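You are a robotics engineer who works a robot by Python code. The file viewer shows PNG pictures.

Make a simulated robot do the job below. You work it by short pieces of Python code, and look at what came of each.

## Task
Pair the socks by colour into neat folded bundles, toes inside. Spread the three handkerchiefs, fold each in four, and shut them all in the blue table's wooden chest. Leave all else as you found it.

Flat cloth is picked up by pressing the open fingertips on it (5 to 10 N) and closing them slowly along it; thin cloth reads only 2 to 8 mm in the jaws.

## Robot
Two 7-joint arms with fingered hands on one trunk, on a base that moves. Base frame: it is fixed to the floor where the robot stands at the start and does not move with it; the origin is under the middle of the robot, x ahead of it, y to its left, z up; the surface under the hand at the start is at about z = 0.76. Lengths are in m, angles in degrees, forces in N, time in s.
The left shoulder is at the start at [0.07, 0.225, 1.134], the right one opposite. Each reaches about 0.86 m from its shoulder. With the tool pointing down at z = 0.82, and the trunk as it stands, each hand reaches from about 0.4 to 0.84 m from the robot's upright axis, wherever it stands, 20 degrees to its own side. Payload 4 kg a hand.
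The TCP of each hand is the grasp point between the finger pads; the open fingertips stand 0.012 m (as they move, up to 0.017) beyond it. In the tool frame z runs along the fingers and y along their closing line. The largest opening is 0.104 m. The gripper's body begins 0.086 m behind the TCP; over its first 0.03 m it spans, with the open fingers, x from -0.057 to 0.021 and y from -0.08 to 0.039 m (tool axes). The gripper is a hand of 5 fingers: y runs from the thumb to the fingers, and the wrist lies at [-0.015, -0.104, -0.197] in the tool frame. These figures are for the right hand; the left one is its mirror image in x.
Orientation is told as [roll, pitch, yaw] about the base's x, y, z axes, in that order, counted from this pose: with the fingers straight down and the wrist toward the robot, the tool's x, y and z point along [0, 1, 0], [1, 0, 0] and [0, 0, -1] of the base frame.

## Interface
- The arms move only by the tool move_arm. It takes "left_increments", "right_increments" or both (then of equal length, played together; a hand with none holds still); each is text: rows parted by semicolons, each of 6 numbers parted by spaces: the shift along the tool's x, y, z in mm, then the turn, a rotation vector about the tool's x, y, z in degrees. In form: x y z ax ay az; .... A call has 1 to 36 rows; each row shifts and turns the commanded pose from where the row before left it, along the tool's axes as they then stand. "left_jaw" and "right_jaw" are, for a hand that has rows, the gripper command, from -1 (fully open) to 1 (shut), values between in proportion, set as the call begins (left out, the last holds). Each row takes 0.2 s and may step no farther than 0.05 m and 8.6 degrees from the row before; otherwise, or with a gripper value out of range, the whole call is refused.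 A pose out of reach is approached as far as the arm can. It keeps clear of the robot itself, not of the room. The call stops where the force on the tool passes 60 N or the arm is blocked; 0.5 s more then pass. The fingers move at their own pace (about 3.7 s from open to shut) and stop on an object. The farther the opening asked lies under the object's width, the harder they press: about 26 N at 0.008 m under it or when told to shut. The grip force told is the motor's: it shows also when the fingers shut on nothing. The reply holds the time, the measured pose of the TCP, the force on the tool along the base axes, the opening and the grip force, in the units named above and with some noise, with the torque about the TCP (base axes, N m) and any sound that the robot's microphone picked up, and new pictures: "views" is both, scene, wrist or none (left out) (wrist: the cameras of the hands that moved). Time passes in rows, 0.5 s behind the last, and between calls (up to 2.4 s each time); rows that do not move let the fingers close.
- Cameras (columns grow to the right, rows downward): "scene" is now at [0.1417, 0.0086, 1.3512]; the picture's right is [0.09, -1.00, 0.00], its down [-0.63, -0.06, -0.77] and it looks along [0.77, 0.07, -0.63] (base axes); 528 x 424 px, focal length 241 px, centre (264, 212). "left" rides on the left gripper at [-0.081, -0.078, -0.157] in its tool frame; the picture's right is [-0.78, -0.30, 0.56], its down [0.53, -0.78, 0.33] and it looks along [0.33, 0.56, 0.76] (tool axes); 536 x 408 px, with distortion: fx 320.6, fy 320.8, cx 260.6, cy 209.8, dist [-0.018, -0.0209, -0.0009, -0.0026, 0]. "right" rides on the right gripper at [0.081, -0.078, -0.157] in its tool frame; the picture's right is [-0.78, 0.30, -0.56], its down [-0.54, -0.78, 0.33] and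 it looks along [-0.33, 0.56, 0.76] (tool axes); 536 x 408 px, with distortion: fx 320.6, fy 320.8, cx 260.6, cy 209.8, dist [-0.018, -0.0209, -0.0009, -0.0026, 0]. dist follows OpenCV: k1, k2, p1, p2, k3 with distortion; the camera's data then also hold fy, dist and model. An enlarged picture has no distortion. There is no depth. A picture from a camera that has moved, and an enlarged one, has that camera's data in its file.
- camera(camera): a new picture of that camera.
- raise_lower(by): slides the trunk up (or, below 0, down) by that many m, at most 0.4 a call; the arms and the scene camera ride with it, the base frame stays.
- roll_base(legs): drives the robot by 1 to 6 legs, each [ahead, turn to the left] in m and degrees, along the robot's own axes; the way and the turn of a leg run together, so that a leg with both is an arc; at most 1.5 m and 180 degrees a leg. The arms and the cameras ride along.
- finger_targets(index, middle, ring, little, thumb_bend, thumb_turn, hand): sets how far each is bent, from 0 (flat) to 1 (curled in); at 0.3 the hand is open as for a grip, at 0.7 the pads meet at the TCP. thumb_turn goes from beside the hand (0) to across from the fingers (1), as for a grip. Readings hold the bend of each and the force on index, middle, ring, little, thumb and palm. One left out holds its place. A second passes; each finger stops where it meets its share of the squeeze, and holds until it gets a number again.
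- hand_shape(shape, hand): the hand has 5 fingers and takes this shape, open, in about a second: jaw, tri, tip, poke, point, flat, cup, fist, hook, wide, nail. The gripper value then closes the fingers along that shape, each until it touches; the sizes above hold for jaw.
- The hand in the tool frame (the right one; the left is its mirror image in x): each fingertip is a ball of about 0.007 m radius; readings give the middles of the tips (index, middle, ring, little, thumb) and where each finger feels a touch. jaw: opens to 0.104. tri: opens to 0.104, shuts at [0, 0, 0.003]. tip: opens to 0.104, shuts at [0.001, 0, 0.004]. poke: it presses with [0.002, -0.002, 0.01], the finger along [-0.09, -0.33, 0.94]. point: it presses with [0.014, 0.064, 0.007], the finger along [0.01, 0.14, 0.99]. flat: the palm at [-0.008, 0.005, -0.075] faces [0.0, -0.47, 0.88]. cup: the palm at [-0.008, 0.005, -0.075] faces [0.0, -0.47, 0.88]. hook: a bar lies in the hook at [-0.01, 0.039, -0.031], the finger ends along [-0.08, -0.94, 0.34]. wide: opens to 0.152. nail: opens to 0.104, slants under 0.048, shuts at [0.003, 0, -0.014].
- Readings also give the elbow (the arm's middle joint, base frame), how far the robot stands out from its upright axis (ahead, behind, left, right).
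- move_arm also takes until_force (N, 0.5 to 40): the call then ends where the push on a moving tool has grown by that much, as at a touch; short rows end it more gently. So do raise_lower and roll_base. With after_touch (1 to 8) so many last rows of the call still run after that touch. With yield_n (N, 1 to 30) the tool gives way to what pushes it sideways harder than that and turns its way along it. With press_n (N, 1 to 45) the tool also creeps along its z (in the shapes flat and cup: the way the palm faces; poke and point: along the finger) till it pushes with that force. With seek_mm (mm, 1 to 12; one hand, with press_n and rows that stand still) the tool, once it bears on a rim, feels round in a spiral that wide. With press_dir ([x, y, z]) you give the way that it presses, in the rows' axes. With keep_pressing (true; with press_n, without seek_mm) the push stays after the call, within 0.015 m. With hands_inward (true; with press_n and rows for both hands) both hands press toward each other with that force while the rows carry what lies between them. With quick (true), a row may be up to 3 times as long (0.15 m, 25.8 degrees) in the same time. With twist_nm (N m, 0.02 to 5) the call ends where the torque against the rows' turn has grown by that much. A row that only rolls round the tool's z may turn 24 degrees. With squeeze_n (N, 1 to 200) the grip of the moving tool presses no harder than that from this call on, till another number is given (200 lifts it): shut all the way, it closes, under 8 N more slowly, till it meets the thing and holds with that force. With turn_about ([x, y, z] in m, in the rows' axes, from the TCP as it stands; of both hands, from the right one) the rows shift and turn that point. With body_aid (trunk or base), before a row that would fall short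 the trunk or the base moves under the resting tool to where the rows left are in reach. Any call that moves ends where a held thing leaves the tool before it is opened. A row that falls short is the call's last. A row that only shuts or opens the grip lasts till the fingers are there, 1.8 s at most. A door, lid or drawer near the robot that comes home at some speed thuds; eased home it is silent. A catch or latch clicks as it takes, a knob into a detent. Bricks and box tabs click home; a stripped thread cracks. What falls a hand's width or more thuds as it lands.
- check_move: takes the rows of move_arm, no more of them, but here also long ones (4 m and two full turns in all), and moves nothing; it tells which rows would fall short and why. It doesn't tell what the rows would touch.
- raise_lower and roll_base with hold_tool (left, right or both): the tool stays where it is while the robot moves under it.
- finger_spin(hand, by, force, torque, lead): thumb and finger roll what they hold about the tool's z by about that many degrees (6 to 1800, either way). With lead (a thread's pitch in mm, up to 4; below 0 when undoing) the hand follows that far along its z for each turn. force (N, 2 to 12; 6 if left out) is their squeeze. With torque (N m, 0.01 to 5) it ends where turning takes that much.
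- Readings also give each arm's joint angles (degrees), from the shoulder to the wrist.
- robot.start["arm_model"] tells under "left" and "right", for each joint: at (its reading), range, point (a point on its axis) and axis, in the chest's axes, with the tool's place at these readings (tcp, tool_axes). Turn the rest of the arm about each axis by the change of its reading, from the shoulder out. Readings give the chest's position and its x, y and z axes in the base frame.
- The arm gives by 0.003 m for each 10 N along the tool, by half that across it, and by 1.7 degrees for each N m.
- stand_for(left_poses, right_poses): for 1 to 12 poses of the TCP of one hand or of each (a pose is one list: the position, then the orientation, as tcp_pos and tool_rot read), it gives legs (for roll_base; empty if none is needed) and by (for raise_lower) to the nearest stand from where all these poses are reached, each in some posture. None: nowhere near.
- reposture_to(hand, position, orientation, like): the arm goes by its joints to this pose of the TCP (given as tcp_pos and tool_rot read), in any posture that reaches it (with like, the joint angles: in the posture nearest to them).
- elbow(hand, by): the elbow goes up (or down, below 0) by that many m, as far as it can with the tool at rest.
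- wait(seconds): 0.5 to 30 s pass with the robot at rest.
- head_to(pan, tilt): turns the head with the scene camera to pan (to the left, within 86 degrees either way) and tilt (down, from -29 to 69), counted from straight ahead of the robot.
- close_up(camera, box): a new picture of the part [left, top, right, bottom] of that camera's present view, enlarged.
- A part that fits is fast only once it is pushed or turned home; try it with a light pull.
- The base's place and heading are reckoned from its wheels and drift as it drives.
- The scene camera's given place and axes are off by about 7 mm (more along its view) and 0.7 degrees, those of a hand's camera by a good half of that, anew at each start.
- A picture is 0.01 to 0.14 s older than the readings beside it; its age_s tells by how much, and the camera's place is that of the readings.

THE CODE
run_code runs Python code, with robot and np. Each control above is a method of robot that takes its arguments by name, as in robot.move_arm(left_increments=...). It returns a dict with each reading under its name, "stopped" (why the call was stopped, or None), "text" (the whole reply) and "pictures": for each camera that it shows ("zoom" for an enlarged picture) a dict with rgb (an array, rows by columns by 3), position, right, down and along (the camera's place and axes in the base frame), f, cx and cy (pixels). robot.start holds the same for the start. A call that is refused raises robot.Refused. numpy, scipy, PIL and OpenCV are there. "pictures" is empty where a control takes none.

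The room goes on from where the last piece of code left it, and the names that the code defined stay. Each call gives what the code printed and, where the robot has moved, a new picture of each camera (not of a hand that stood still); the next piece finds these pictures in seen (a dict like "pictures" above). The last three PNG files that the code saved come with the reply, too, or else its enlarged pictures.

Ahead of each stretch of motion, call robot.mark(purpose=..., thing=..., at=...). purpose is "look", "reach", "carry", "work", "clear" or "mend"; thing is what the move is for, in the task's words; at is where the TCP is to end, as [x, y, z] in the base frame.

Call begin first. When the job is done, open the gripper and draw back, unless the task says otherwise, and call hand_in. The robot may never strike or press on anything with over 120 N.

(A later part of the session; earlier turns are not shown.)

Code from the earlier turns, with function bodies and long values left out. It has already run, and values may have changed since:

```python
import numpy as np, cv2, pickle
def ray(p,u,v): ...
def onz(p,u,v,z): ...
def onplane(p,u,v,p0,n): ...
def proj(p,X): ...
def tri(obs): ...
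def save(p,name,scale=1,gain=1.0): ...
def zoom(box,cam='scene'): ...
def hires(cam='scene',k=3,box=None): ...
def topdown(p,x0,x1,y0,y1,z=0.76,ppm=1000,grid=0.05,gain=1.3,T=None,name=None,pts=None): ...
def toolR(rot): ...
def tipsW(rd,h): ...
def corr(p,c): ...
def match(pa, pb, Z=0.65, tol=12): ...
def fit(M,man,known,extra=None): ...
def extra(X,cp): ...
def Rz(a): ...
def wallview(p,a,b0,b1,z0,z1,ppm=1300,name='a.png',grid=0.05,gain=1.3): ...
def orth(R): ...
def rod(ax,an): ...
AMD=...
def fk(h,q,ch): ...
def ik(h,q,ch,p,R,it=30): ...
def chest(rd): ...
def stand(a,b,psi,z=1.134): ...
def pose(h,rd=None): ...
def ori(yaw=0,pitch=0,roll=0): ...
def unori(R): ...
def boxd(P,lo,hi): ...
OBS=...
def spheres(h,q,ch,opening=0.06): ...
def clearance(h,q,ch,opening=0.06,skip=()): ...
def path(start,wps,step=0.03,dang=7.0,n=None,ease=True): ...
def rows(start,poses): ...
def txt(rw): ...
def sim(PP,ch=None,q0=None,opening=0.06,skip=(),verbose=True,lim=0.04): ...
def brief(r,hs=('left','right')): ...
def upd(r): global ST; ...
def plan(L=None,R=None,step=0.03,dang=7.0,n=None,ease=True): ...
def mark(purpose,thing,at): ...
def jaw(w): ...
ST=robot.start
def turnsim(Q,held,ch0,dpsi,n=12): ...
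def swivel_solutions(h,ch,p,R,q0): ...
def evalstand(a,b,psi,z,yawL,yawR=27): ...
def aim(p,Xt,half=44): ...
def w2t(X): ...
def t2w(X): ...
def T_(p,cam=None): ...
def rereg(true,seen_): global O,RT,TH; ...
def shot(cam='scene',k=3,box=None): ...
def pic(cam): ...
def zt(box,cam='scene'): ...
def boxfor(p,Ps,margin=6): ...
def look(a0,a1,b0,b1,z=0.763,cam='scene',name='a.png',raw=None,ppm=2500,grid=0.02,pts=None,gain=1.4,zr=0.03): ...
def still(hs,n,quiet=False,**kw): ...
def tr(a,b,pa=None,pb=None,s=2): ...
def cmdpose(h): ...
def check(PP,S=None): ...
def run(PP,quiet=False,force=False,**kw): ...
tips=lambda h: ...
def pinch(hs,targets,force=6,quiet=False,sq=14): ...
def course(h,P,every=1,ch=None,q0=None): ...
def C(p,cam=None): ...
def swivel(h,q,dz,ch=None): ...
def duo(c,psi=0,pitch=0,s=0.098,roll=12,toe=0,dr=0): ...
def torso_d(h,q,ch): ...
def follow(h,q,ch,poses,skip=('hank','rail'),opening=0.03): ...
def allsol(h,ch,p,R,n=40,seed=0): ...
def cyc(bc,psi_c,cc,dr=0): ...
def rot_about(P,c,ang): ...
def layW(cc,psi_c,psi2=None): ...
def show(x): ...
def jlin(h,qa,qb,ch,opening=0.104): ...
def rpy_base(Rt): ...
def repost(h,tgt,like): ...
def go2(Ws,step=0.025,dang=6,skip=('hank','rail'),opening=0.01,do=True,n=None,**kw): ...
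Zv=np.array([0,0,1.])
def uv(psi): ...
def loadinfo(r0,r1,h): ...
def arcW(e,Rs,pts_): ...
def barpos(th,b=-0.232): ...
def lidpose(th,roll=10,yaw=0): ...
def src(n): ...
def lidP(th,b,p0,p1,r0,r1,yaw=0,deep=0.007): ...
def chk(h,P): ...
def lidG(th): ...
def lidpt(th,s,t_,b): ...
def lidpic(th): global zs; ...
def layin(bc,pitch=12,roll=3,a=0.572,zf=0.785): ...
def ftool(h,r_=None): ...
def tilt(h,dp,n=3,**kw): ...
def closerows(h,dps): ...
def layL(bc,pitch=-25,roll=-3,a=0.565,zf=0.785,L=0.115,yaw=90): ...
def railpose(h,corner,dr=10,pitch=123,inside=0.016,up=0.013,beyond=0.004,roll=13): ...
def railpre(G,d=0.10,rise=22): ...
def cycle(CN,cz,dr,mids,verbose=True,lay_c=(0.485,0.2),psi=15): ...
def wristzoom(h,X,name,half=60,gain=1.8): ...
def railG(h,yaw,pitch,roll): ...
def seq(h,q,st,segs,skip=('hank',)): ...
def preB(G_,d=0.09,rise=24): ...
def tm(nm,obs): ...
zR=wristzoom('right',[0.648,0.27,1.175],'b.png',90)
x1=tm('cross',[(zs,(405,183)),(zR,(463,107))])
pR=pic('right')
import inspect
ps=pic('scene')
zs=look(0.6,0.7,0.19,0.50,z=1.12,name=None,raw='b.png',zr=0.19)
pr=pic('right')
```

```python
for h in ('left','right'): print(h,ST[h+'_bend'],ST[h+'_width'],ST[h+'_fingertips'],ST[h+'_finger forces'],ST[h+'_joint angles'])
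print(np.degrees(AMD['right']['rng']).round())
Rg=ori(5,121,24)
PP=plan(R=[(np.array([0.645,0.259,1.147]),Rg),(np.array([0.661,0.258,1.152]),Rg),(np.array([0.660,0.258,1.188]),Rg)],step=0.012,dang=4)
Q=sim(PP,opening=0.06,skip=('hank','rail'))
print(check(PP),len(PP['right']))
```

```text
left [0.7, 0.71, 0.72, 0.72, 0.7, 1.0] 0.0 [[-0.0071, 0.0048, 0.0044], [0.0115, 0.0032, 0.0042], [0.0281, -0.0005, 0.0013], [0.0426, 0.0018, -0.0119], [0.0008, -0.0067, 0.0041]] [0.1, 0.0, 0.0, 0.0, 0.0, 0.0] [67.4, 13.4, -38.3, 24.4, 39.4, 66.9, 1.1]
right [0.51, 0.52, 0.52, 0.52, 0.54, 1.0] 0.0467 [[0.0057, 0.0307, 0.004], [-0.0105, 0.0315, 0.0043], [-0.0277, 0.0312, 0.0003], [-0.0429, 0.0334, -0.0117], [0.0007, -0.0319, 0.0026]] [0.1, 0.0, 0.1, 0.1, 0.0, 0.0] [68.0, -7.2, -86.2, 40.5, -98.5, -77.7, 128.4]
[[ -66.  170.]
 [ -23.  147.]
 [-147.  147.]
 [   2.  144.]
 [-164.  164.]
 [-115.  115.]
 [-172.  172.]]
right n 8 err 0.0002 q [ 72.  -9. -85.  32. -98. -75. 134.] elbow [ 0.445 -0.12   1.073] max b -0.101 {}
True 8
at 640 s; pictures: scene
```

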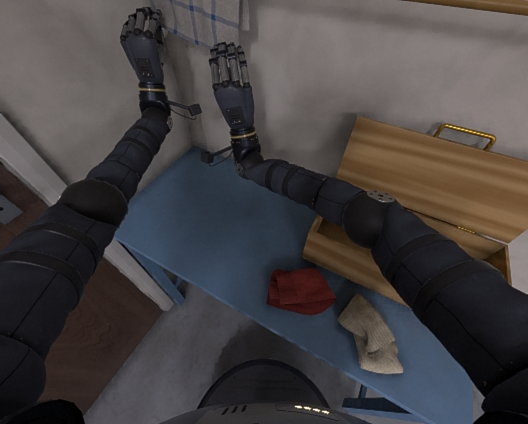

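```python
mark('reach','blue handkerchief, right corner',[0.660,0.258,1.186])
r=upd(robot.finger_targets(hand='right',index=0.25,middle=0.23,ring=0.22,little=0.22,thumb_bend=0.66))
print(r['right_bend'],r['right_fingertips']); print(np.round(tips('right'),4))
PP=plan(R=[(np.array([0.642,0.259,1.149]),Rg),(np.array([0.661,0.258,1.153]),Rg),(np.array([0.661,0.258,1.170]),Rg)],step=0.012,dang=4)
r=run(PP)
print(np.round(tips('right'),4))
pr=pic('right'); save(pr,'a.png',2,1.5)
zr=wristzoom('right',pose('right')[0],'b.png',half=90)
zs=look(0.6,0.7,0.19,0.50,z=1.12,name=None,raw='c.png',zr=0.19)
```

```text
[0.38, 0.33, 0.34, 0.4, 0.67, 1.0] [[0.0063, 0.0503, 0.0021], [-0.0114, 0.0538, 0.0051], [-0.028, 0.0547, -0.0012], [-0.0422, 0.0499, -0.0171], [0.0023, -0.0119, 0.003]]
[[0.591  0.2662 1.1994]
 [0.5993 0.252  1.2075]
 [0.6016 0.2344 1.2088]
 [0.5987 0.2146 1.2001]
 [0.6253 0.2666 1.1473]]
t 643.5 stopped None {}
  right [0.6614 0.2577 1.1698] [-175.4   59.  -155.9] F [-0.9, -0.7, -1.0] w 0.0608 g 0.1 [0.1, 0.0, 0.0, 0.0, 0.0, 0.0] elb [ 0.436 -0.112  1.066] q [70.8, -10.5, -85.8, 27.7, -98.5, -77.1, 136.6]
[[0.6279 0.2613 1.2216]
 [0.6315 0.2461 1.2338]
 [0.6329 0.2276 1.2339]
 [0.631  0.203  1.2234]
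 [0.6703 0.2621 1.1604]]
at 643 s; pictures: scene, right, a.png, b.png, c.png
```

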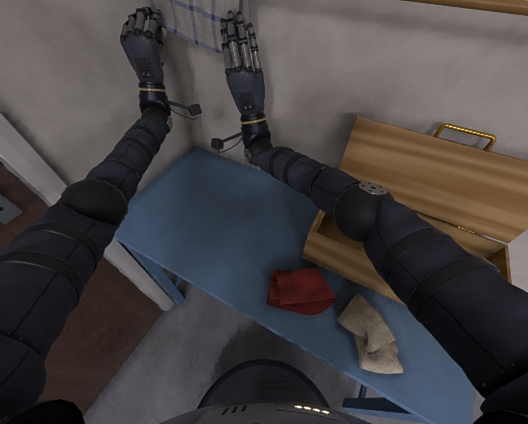

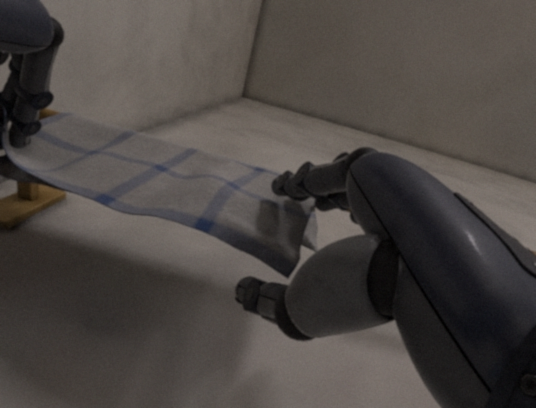

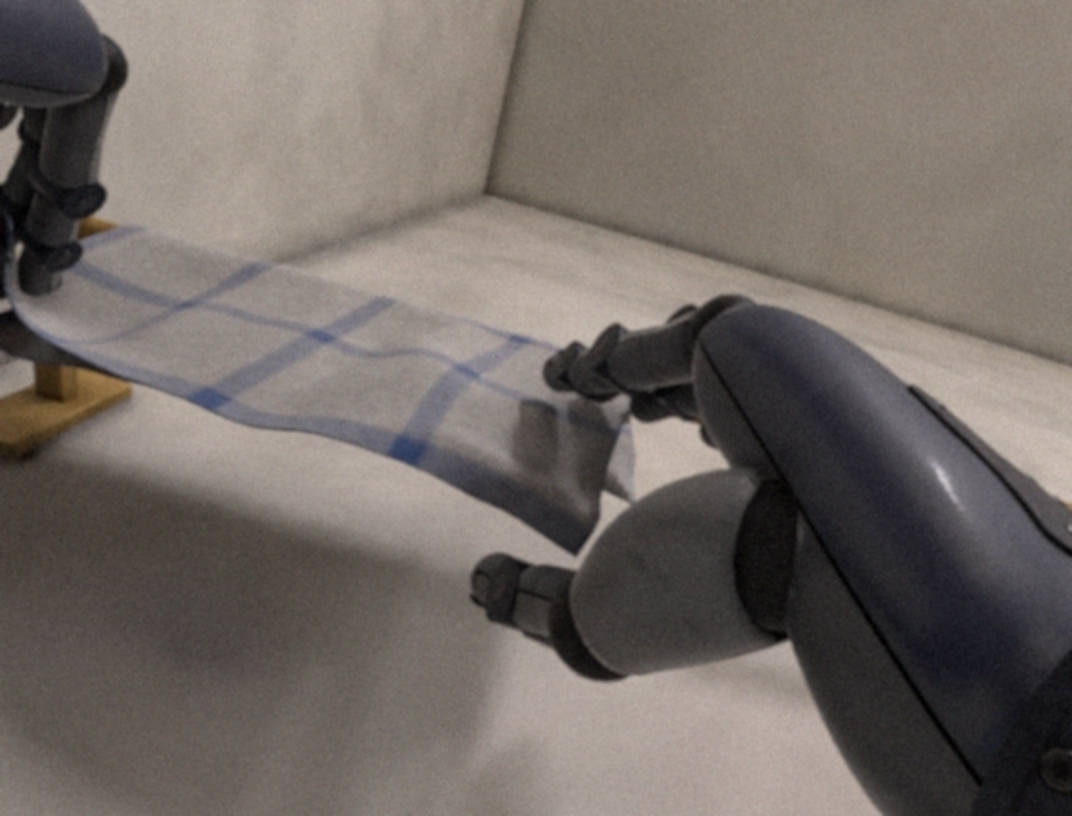

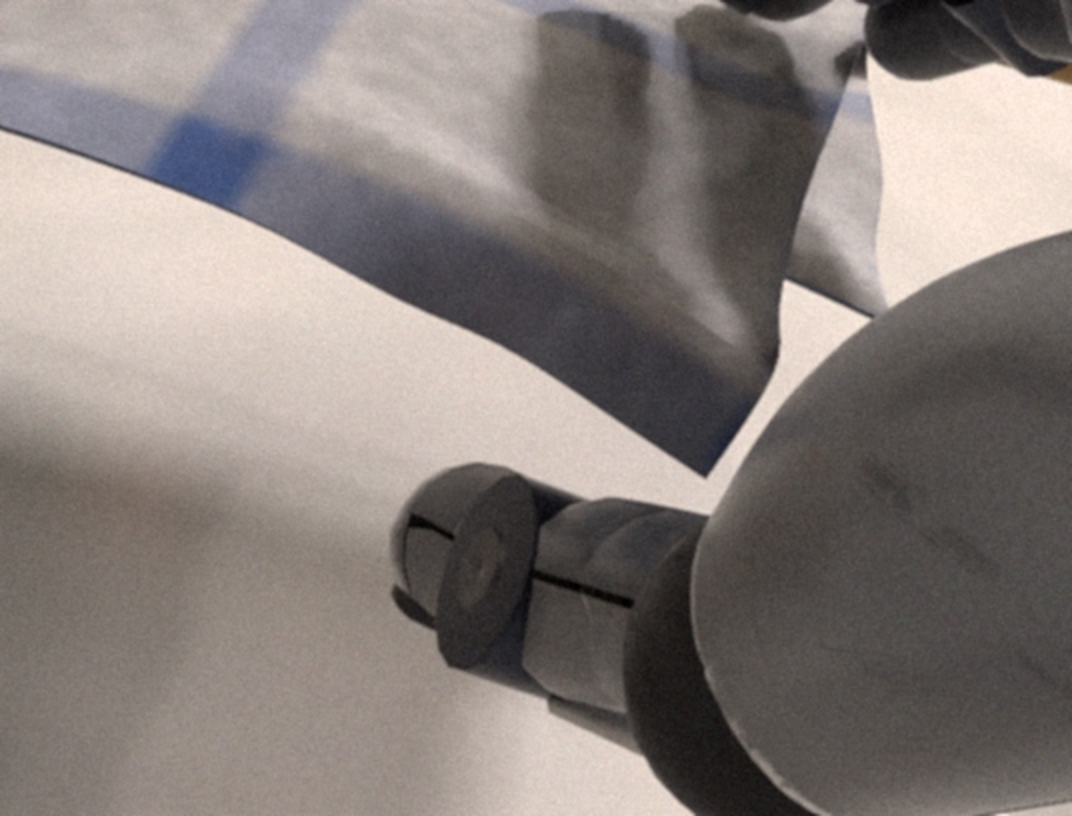

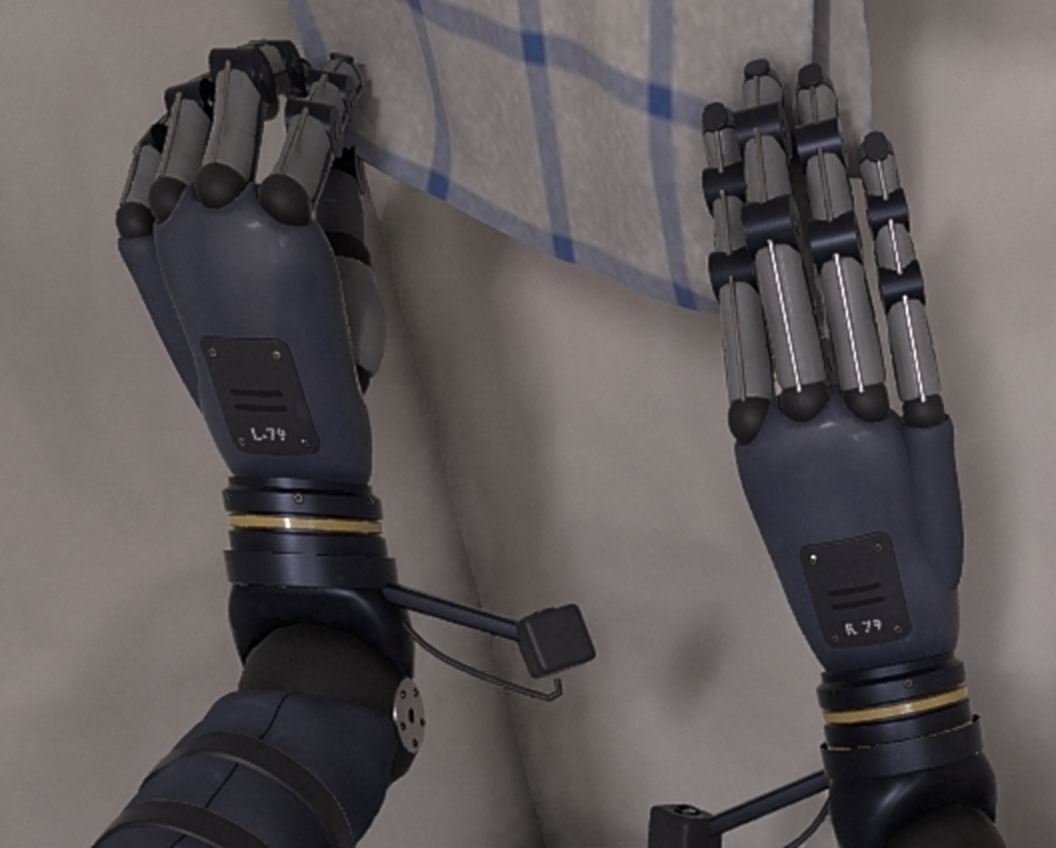

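```python
x1=tm('hem stripe',[(zr,(192,192)),(zs,(686,307))])
for nm,(u,v) in dict(corner=(707,476),bend=(778,352),hemA=(500,345),hemB=(600,408),hemC=(380,287),backcorner=(885,318)).items():
    print(nm,[np.round(onplane(zr,u/2,v/2,np.array([0,b,0.]),np.array([0,1.,0])),4).tolist() for b in (0.225,0.235,0.245,0.255,0.265,0.275)])
print(zr['position'] if 'position' in zr else zr.keys())
zl=wristzoom('left',[0.655,0.26,1.17],'a.png',half=60)
pl=pic('left'); save(pl,'b.png',2,1.5)
```

```text
hem stripe [0.643  0.297  1.1631] [0.0021 0.0021]
corner [[0.7446, 0.225, 1.2847], [0.6888, 0.235, 1.2061], [0.6331, 0.245, 1.1276], [0.5773, 0.255, 1.0491], [0.5216, 0.265, 0.9705], [0.4659, 0.275, 0.892]]
bend [[0.6986, 0.225, 1.2554], [0.656, 0.235, 1.1852], [0.6134, 0.245, 1.1151], [0.5708, 0.255, 1.0449], [0.5282, 0.265, 0.9748], [0.4856, 0.275, 0.9046]]
hemA [[-0.5239, 0.225, -0.6145], [-0.2168, 0.235, -0.1498], [0.0903, 0.245, 0.3149], [0.3974, 0.255, 0.7796], [0.7044, 0.265, 1.2443], [1.0115, 0.275, 1.709]]
hemB [[1.0294, 0.225, 1.7113], [0.8922, 0.235, 1.5107], [0.755, 0.245, 1.3102], [0.6178, 0.255, 1.1096], [0.4806, 0.265, 0.909], [0.3434, 0.275, 0.7085]]
hemC [[0.3314, 0.225, 0.6719], [0.3938, 0.235, 0.7686], [0.4563, 0.245, 0.8654], [0.5187, 0.255, 0.9621], [0.5812, 0.265, 1.0588], [0.6436, 0.275, 1.1556]]
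backcorner [[0.6504, 0.225, 1.1889], [0.6216, 0.235, 1.1378], [0.5928, 0.245, 1.0866], [0.564, 0.255, 1.0355], [0.5352, 0.265, 0.9843], [0.5064, 0.275, 0.9332]]
[0.5497 0.26   1.0101]
at 643 s; pictures: a.png, b.png
```

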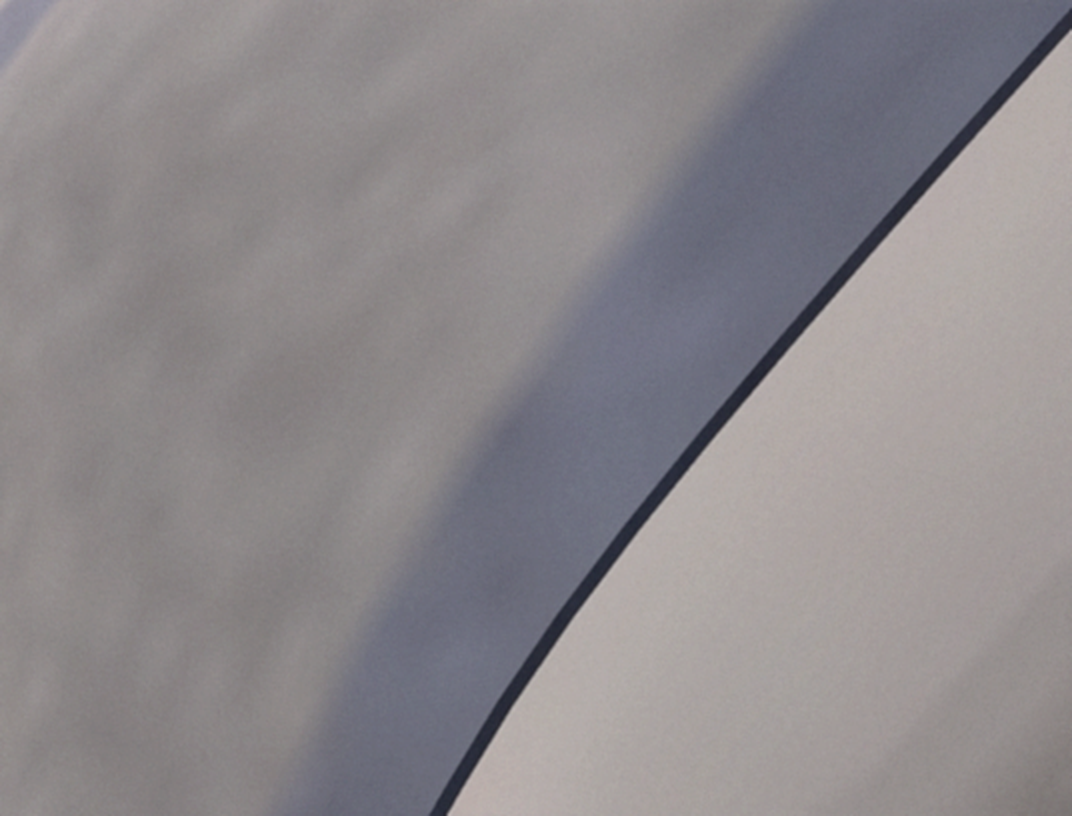

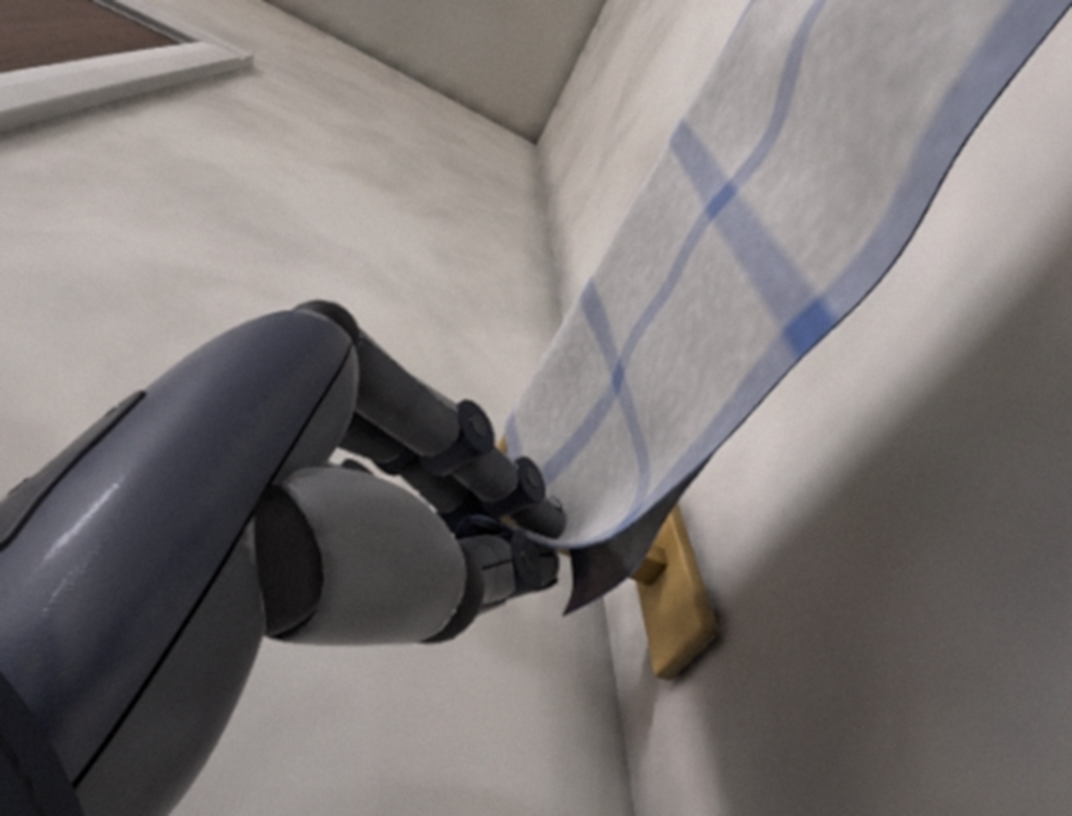

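```python
PP=plan(R=[(np.array([0.661,0.258,1.179]),Rg),(np.array([0.650,0.258,1.190]),Rg)],step=0.006,dang=4)
r=run(PP)
print(np.round(tips('right'),4))
pr=pic('right'); save(pr,'a.png',2,1.5)
zr=wristzoom('right',pose('right')[0],'b.png',half=90)
zs=look(0.6,0.7,0.19,0.50,z=1.12,name=None,raw='c.png',zr=0.19)
```

```text
t 645.0 stopped None {}
  right [0.6498 0.2577 1.19  ] [-174.9   59.  -155.8] F [-0.5, 0.2, -0.6] w 0.0608 g 0.0 [0.0, 0.0, 0.0, 0.0, 0.0, 0.0] elb [ 0.451 -0.129  1.07 ] q [71.7, -6.7, -84.7, 37.6, -97.4, -74.6, 131.0]
[[0.6162 0.261  1.2418]
 [0.62   0.2459 1.254 ]
 [0.6216 0.2274 1.2541]
 [0.62   0.2028 1.2436]
 [0.6586 0.2622 1.1806]]
at 645 s; pictures: scene, right, a.png, b.png, c.png
```

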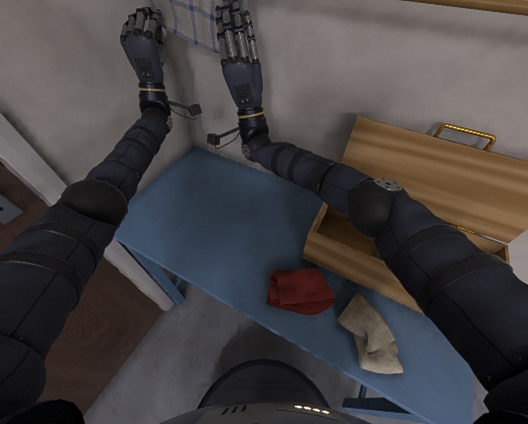

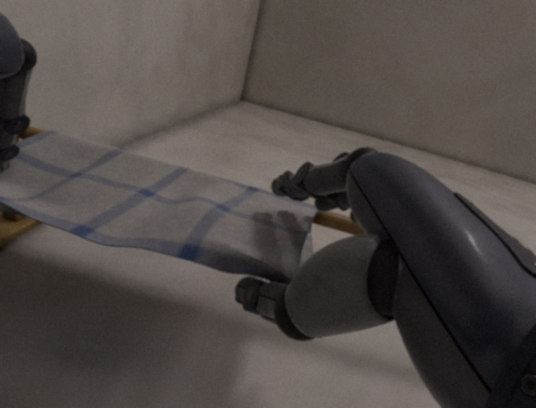

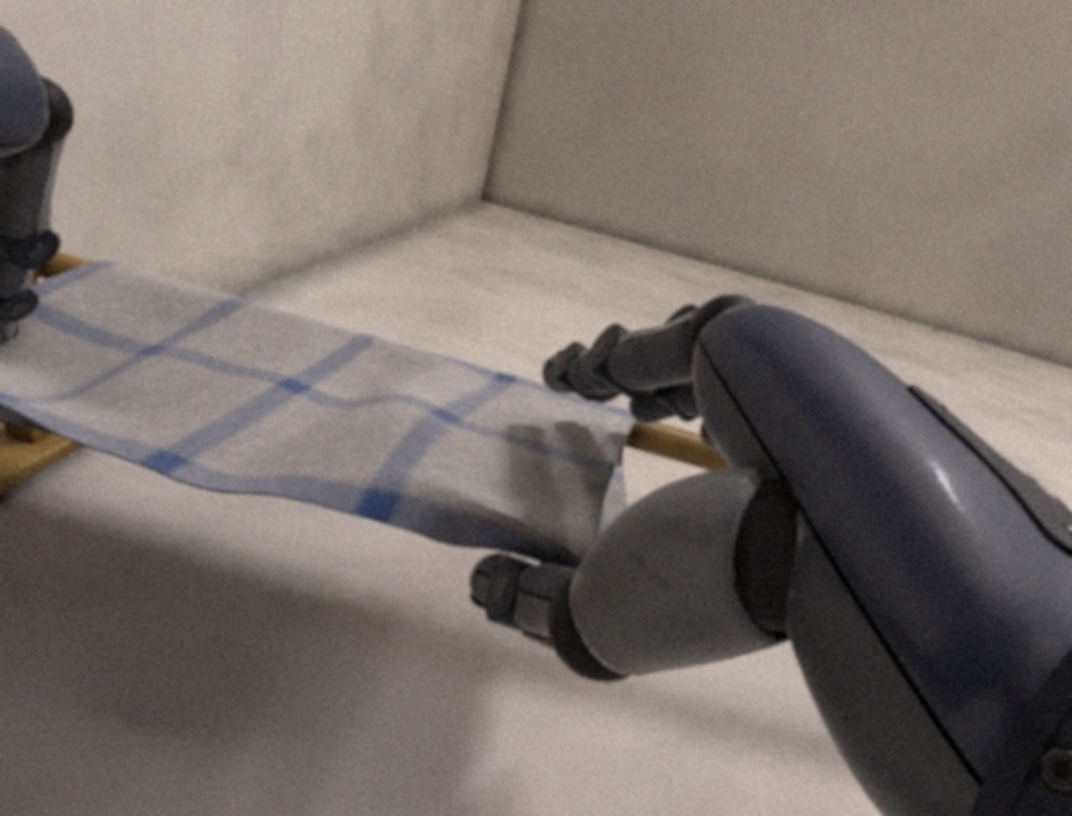

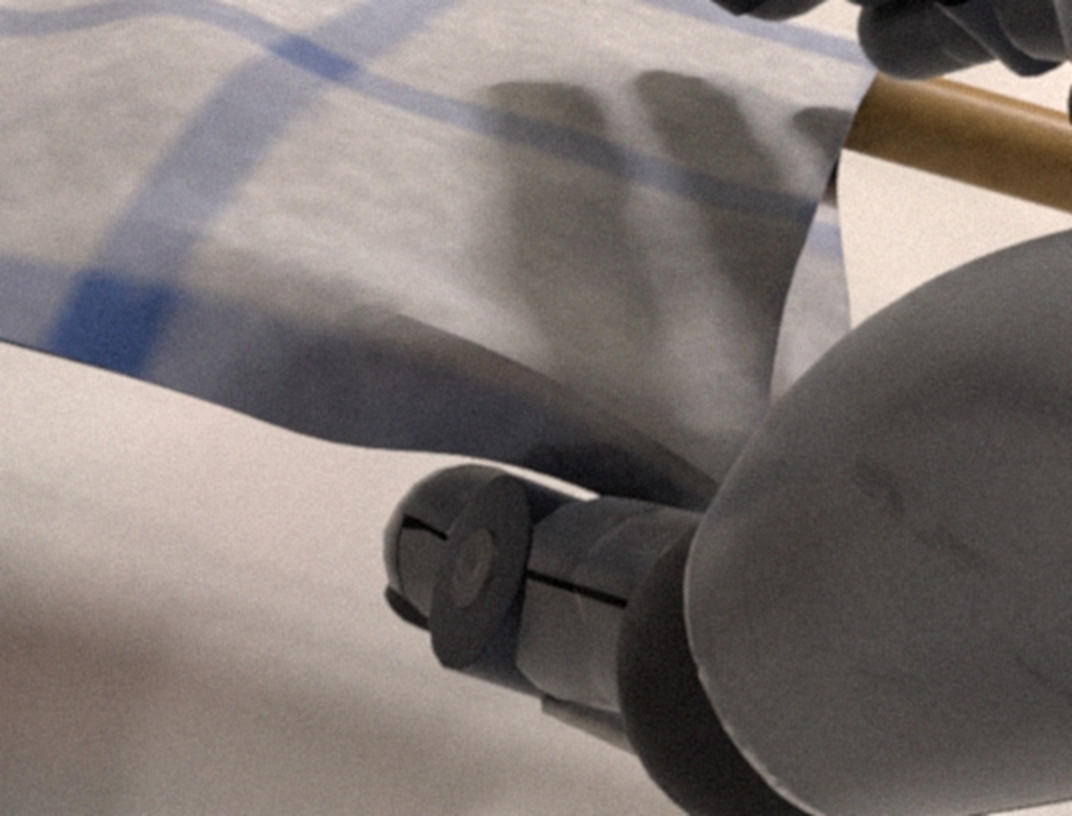

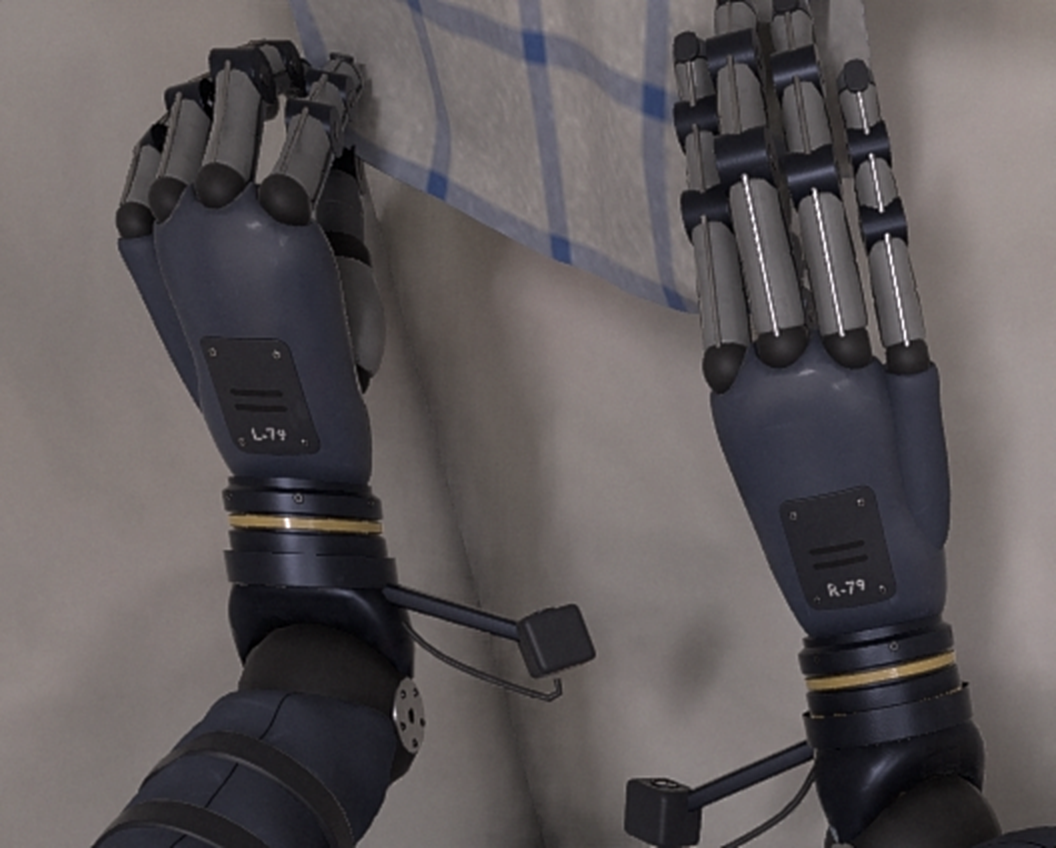

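```python
r=upd(robot.finger_targets(hand='right',index=0.66,middle=0.66,ring=0.66,little=0.66))
print(r['right_bend'],r['right_fingertips'])
r=still('right',2,right_jaw=1,squeeze_n=10)
print(r['right_bend'],r['right_fingertips'],r['right_finger forces'])
pr=pic('right'); save(pr,'a.png',2,1.5)
zr=wristzoom('right',pose('right')[0],'b.png',half=90)
zs=look(0.6,0.7,0.19,0.50,z=1.12,name=None,raw='c.png',zr=0.19)
```

```text
[0.42, 0.38, 0.38, 0.45, 0.67, 1.0] [[0.0081, 0.0383, 0.0079], [-0.0125, 0.0469, 0.0062], [-0.0316, 0.0477, 0.0026], [-0.0493, 0.0406, -0.012], [0.0019, -0.0139, 0.0033]]
t 650.1 stopped None {'left_mean force': [-2.8, -1.82, 0.42], 'right_mean force': [-0.38, 0.08, -0.57]}
  right [0.6499 0.2578 1.1899] [-174.8   59.  -155.9] F [-0.3, -0.1, -0.7] w 0.0 g 10.2 [0.0, 0.0, 0.1, 0.0, 0.0, 0.0] elb [ 0.451 -0.129  1.07 ] q [71.7, -6.7, -84.7, 37.5, -97.5, -74.7, 131.1]
[0.66, 0.71, 0.72, 0.72, 0.7, 1.0] [[0.0066, 0.0087, 0.0049], [-0.0113, 0.0009, 0.004], [-0.0272, 0.0004, 0.0], [-0.0435, 0.0004, -0.0125], [0.0014, -0.0044, 0.0041]] [0.0, 0.0, 0.1, 0.0, 0.0, 0.0]
at 650 s; pictures: scene, right, a.png, b.png, c.png
```

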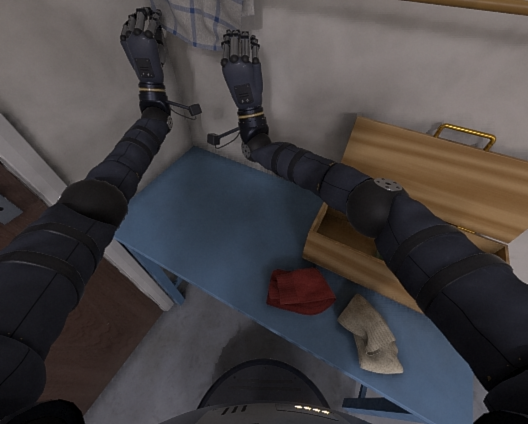

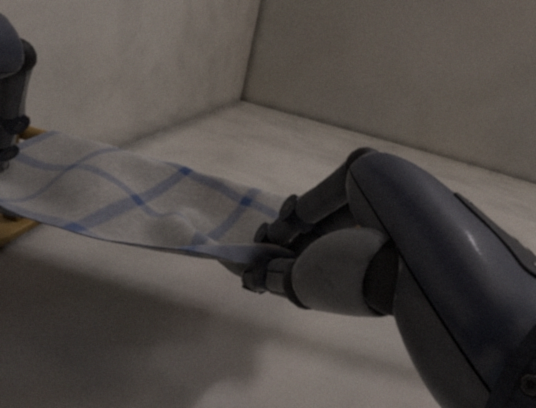

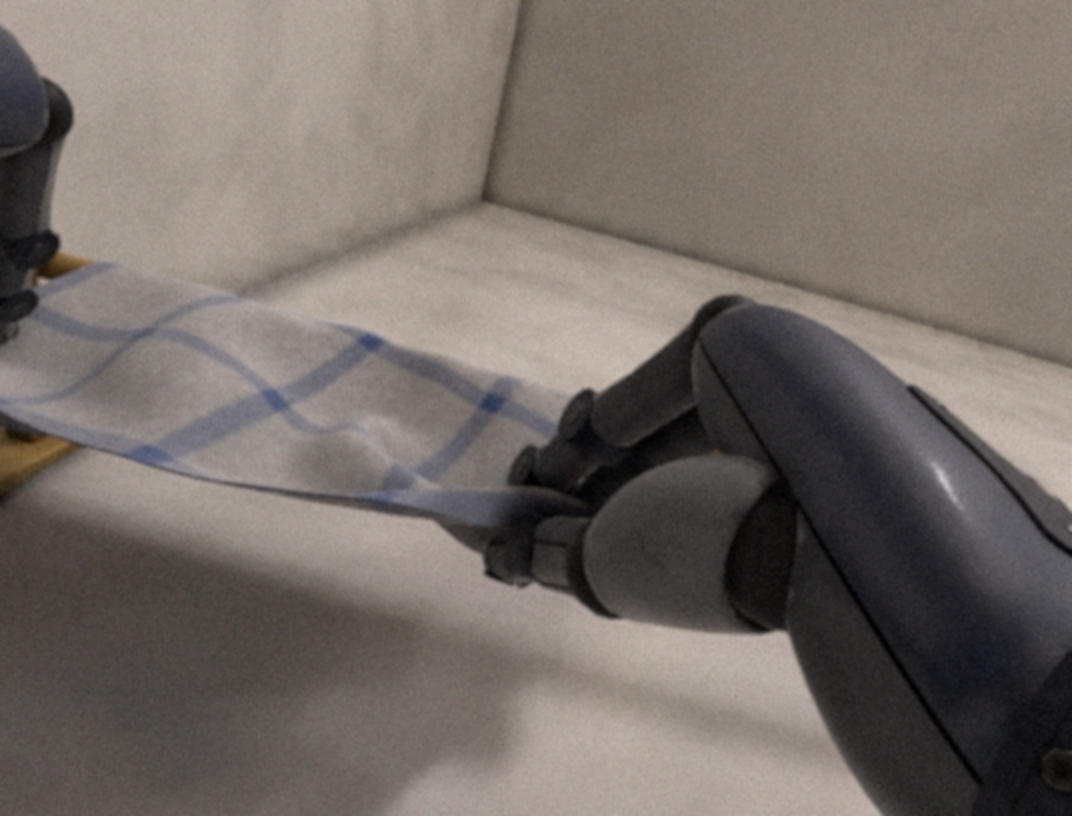

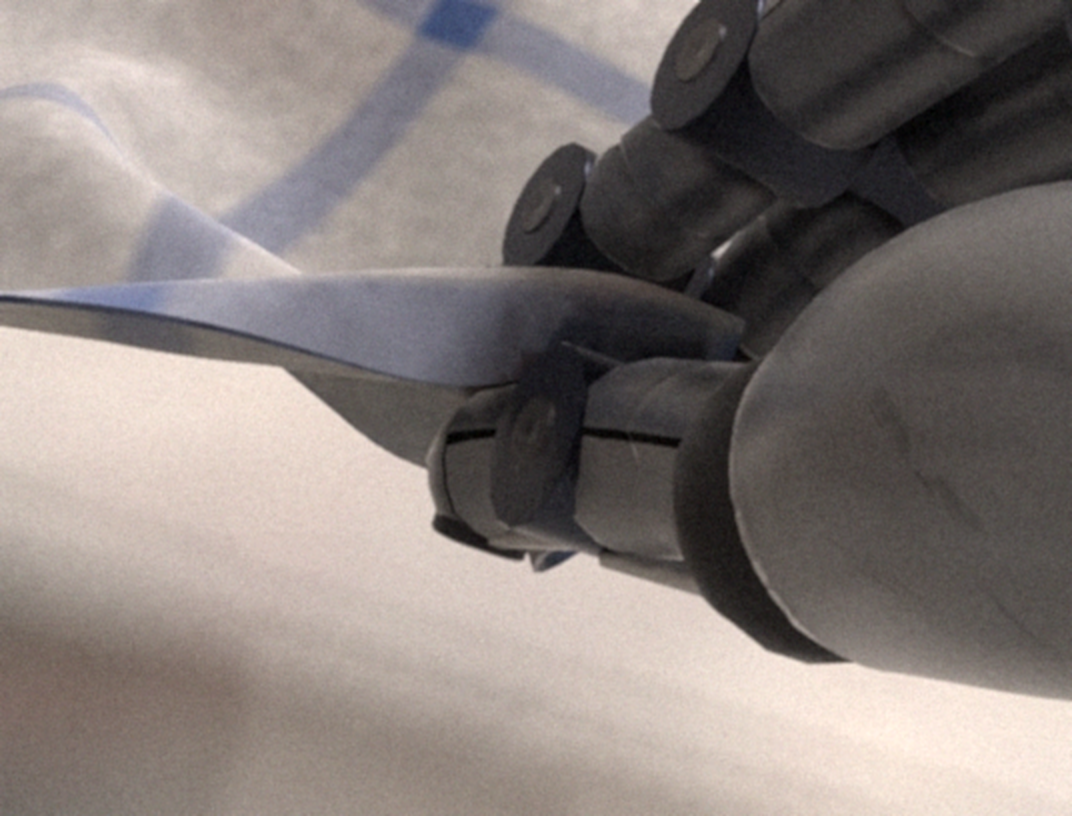

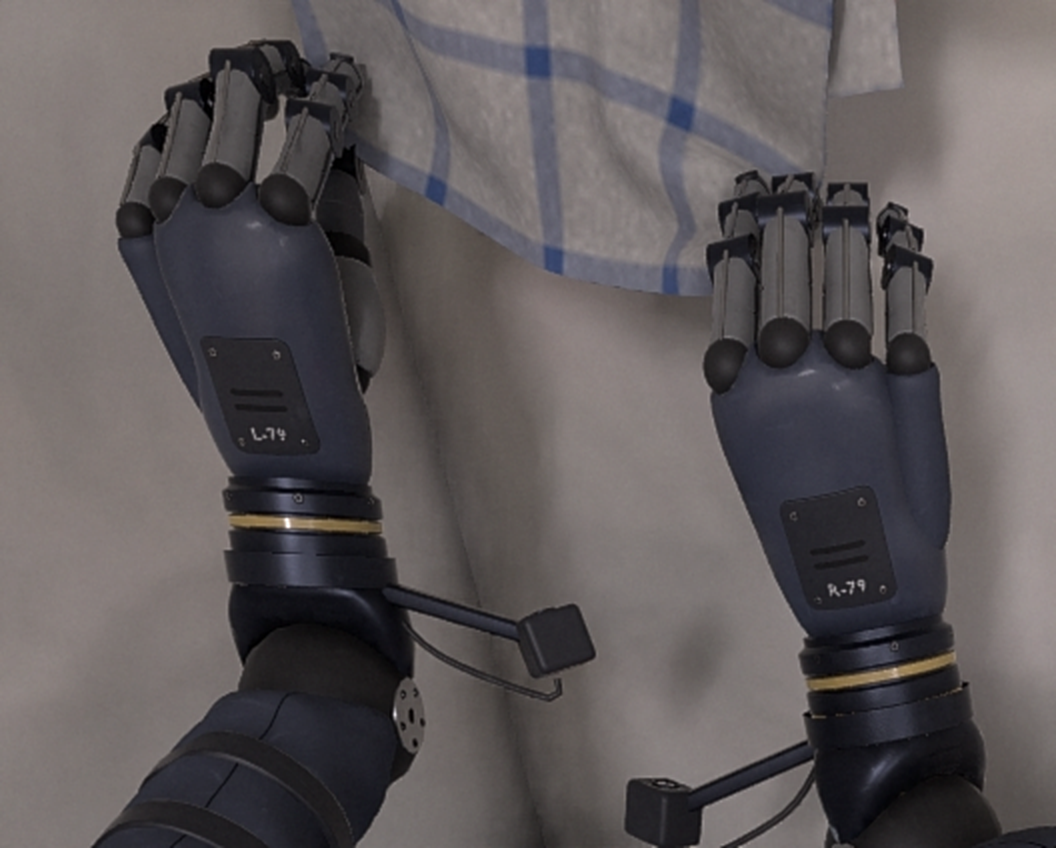

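```python
OBS.pop('hank',None)
W1={'left':(np.array([0.585,0.437,1.190]),ori(17,113,-5)),'right':(np.array([0.606,0.238,1.180]),ori(9,116,20))}
W2={'left':(np.array([0.519,0.403,1.165]),ori(12,106,-11)),'right':(np.array([0.561,0.207,1.165]),ori(12,106,16))}
PP,Q=go2([W1,W2],step=0.018,dang=4,do=False)
ch=chest(ST); print(ch[0] if isinstance(ch,tuple) else ch)
for h in ('left','right'):
    q=np.radians(ST[h+'_joint angles'])
    print(h,show(follow(h,q,ch,PP[h],opening=0.01)))
print(check(PP))
print([round(float(np.linalg.norm(a[0]-b[0])),3) for a,b in zip(PP['left'],PP['right'])])
```

```text
left n 9 err 0.0001 q [ 42.  44. -38.  78.  45.  49.  11.] elbow [0.054 0.354 0.996] max b 0.354 {}
right n 9 err 0.0002 q [ 60.   5. -78.  82. -85. -73. 100.] elbow [ 0.463 -0.2    1.007] max b -0.134 {}
between arms (np.float64(0.036), 'cam', 'cam', 0)
[ 0.0375 -0.153   1.1705]
left ({'err': 0.0001, 'margin': 29, 'jm': (4, 0), 'cl': (0.042, 'handle', 'fore', 8), 'torso': 0.166}, array([ 42.,  44., -38.,  78.,  45.,  49.,  11.]))
right ({'err': 0.0002, 'margin': 17, 'jm': (2, 0), 'cl': (0.066, 'cfront', 'upper', 8), 'torso': 0.123}, array([ 60.,   5., -78.,  82., -85., -73., 100.]))
True
[0.199, 0.199, 0.199, 0.199, 0.199, 0.199, 0.2, 0.2, 0.2]
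at 650 s; pictures: scene
```

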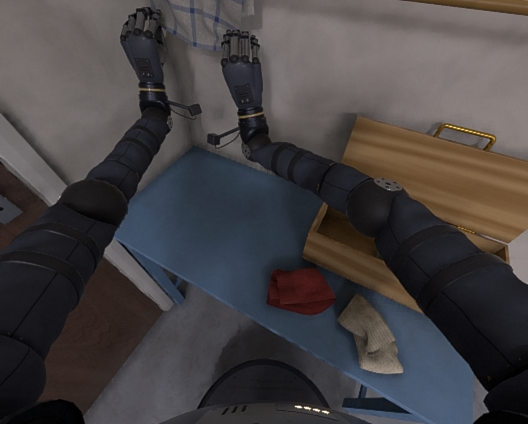

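```python
mark('carry','blue handkerchief off the rail',[0.54,0.305,1.165])
r=run(PP)
for h in ('left','right'): print(ST[h+'_fingertips'][0],ST[h+'_fingertips'][4])
ps=pic('scene'); save(ps,'a.png',2,1.3)
```

```text
t 652.5 stopped None {}
  left [0.5188 0.403  1.1645] [-169.4   74.2  170.4] F [-1.0, -1.3, 0.7] w 0.0 g 10.0 [0.0, 0.0, 0.0, 0.1, 0.0, 0.0] elb [0.053 0.355 0.999] q [41.8, 44.0, -39.1, 78.5, 46.4, 48.8, 10.8]
  right [0.5606 0.2072 1.1651] [-167.7   73.9 -164.3] F [-0.2, -0.3, 0.2] w 0.0 g 10.1 [0.0, 0.1, 0.0, 0.1, 0.1, 0.0] elb [ 0.463 -0.2    1.009] q [59.9, 5.3, -78.8, 81.4, -85.2, -73.7, 100.4]
[-0.0071, 0.0048, 0.0044] [0.0012, -0.0047, 0.004]
[0.0066, 0.0087, 0.0049] [0.0014, -0.0044, 0.0041]
at 653 s; pictures: scene, right, left, a.png
```

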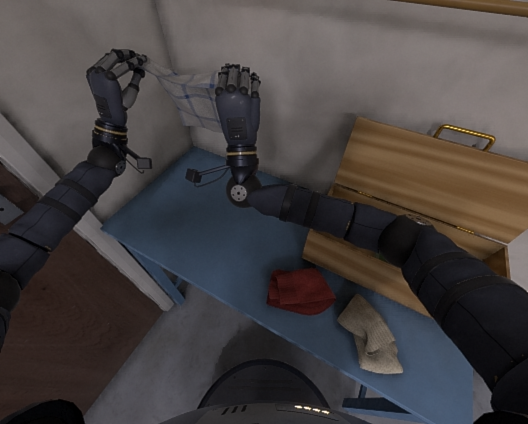

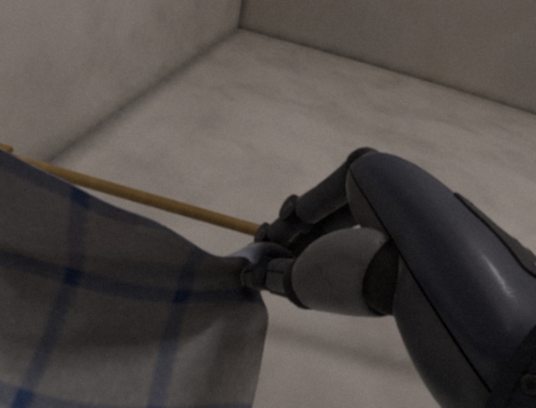

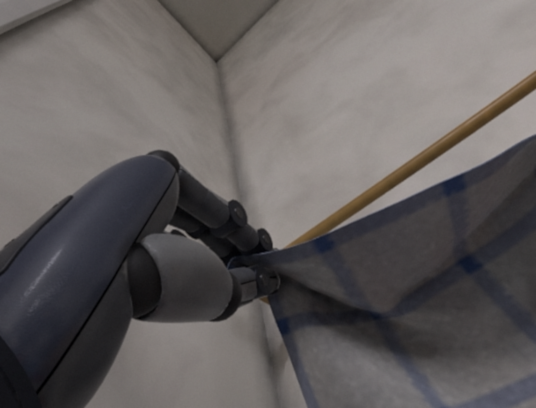

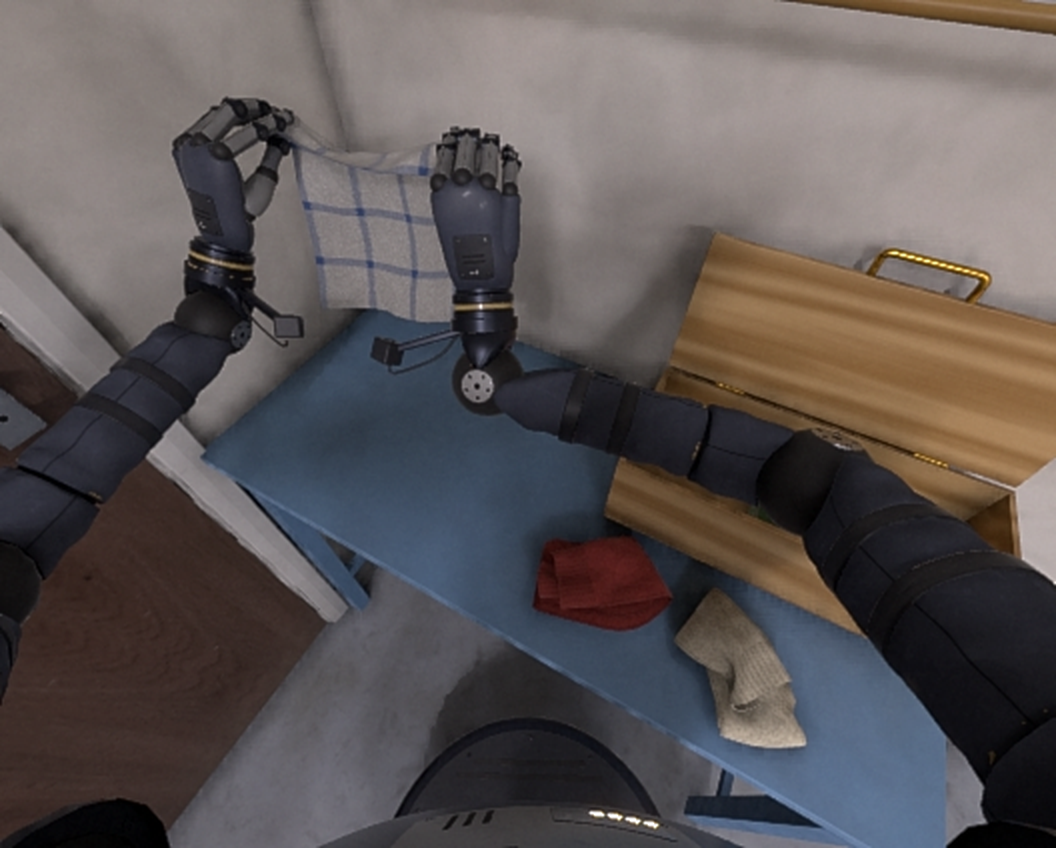

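```python
ch=chest(ST); 
def ch_at(dz): return (ch[0]+np.array([0,0,dz]),ch[1])
c=np.array([0.485,0.21,0.]); u=uv(12)
def layW(s=0.102,rr=18):
    def D(cc,p,rl,rrr): 
        d=duo(cc,12,p,s,rl); d['right']=(d['right'][0],ori(12,p,rrr)); return d
    return [D(np.array([0.565,0.275,1.13]),85,11,17),D(np.array([0.60,0.25,1.07]),57,12,rr),D(c+0.15*u+1.02*Zv,40,12,rr),D(c+0.132*u+0.998*Zv,39,12,rr),D(c+0.085*u+0.970*Zv,38,12,rr),D(c-0.015*u+0.88*Zv,35,12,rr),D(c-0.108*u+0.786*Zv,32,12,rr)]
for rr in (12,18):
  Ws=layW(0.102,rr)
  for h in ('left','right'):
    q=np.radians(ST[h+'_joint angles']); st=pose(h)
    for dz in (0.025,0.05,0.075,0.10):
        q,e=ik(h,q,ch_at(dz),*st,100)
    print(h,e,np.degrees(q).round(),{k:(round(float(v[0]),3),v[1]) for k,v in clearance(h,q,ch_at(0.1),0.01).items() if v[0]<0.06})
    P=path(st,[w[h] for w in Ws],0.025,6)
    print(rr,h,len(P),show(follow(h,q,ch_at(0.10),P,opening=0.01)))
```

```text
left 9.105387384109083e-06 [ 38.  39. -43.  65.  42.  63.  13.] {'frame': (0.056, 'fore'), 'handle': (0.053, 'fore')}
12 left 26 ({'err': 0.0001, 'margin': 48, 'jm': (4, 20), 'cl': (0.054, 'handle', 'fore', 0), 'torso': 0.166}, array([ -5.,  47., -32.,  93.,  48.,   5.,   2.]))
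right 7.0336442297984235e-06 [ 53.   3. -84.  69. -93. -81. 112.] {}
12 right 27 ({'err': 0.0002, 'margin': 27, 'jm': (2, 0), 'cl': (0.059, 'wall', 'tip', 11), 'torso': 0.051}, array([ 16.,   8., -80.,  86., -54., -80., 106.]))
left 9.105387384109083e-06 [ 38.  39. -43.  65.  42.  63.  13.] {'frame': (0.056, 'fore'), 'handle': (0.053, 'fore')}
18 left 26 ({'err': 0.0001, 'margin': 48, 'jm': (4, 20), 'cl': (0.054, 'handle', 'fore', 0), 'torso': 0.166}, array([ -5.,  47., -32.,  93.,  48.,   5.,   2.]))
right 7.0336442297984235e-06 [ 53.   3. -84.  69. -93. -81. 112.] {}
18 right 27 ({'err': 0.0002, 'margin': 27, 'jm': (2, 0), 'cl': (0.055, 'wall', 'fing', 11), 'torso': 0.055}, array([ 16.,  11., -81.,  88., -55., -75., 112.]))
at 653 s; pictures: none, as the robot has not moved
```

```python
mark('carry','blue handkerchief to the table',list(c+0.132*u+0.998*Zv))
r=upd(robot.raise_lower(by=0.10,hold_tool='both')); brief(r); print(chest(ST)[0])
Ws=layW(0.102,12)
PP,Q=go2(Ws[:4],step=0.025,dang=6,do=False)
r=run(PP)
for h in ('left','right'): print(ST[h+'_fingertips'][0],ST[h+'_fingertips'][4])
ps=pic('scene'); save(ps,'a.png',2,1.3)
```

```text
t 655.5 stopped None {}
  left [0.5187 0.4031 1.1645] [-169.3   74.2  170.3] F [-2.4, -2.0, 0.3] w 0.0 g 10.3 [0.0, 0.1, 0.1, 0.0, 0.0, 0.1] elb [0.064 0.333 1.071] q [38.2, 38.7, -43.4, 65.5, 41.5, 62.8, 13.4]
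  right [0.5603 0.2075 1.1645] [-167.5   73.8 -164.4] F [-1.0, -0.8, -1.3] w 0.0 g 10.2 [0.0, 0.0, 0.0, 0.0, 0.0, 0.1] elb [ 0.437 -0.195  1.077] q [53.6, 2.5, -84.7, 68.6, -92.4, -81.3, 111.7]
[ 0.0372 -0.1531  1.271 ]
left n 14 err 0.0001 q [ 35.  32. -31.  82.  51. -23.   0.] elbow [0.08  0.306 1.045] max b 0.343 {}
right n 14 err 0.0000 q [ 43.  13. -62.  90. -28. -71.  84.] elbow [ 0.431 -0.266  1.039] max b -0.203 {}
between arms (np.float64(0.053), 'cam', 'cam', 9)
t 659.5 stopped None {}
  left [0.5936 0.3382 0.9975] [ 11.9  39.4 -11.7] F [-0.2, 1.1, 1.5] w 0.0 g 9.4 [0.1, 0.0, 0.0, 0.0, 0.1, 0.0] elb [0.079 0.309 1.048] q [35.1, 32.3, -32.5, 81.5, 50.6, -21.3, 1.8]
  right [0.6348 0.1371 0.9974] [11.8 39.1 11.6] F [1.1, -2.3, -0.8] w 0.0 g 10.4 [0.1, 0.0, 0.1, 0.1, 0.1, 0.0] elb [ 0.431 -0.266  1.039] q [43.0, 12.5, -62.7, 90.4, -28.6, -71.2, 83.5]
[-0.0067, 0.0057, 0.005] [0.0009, -0.0038, 0.0031]
[0.0059, 0.0088, 0.0056] [0.001, -0.0028, 0.0039]
at 660 s; pictures: scene, right, left, a.png
```

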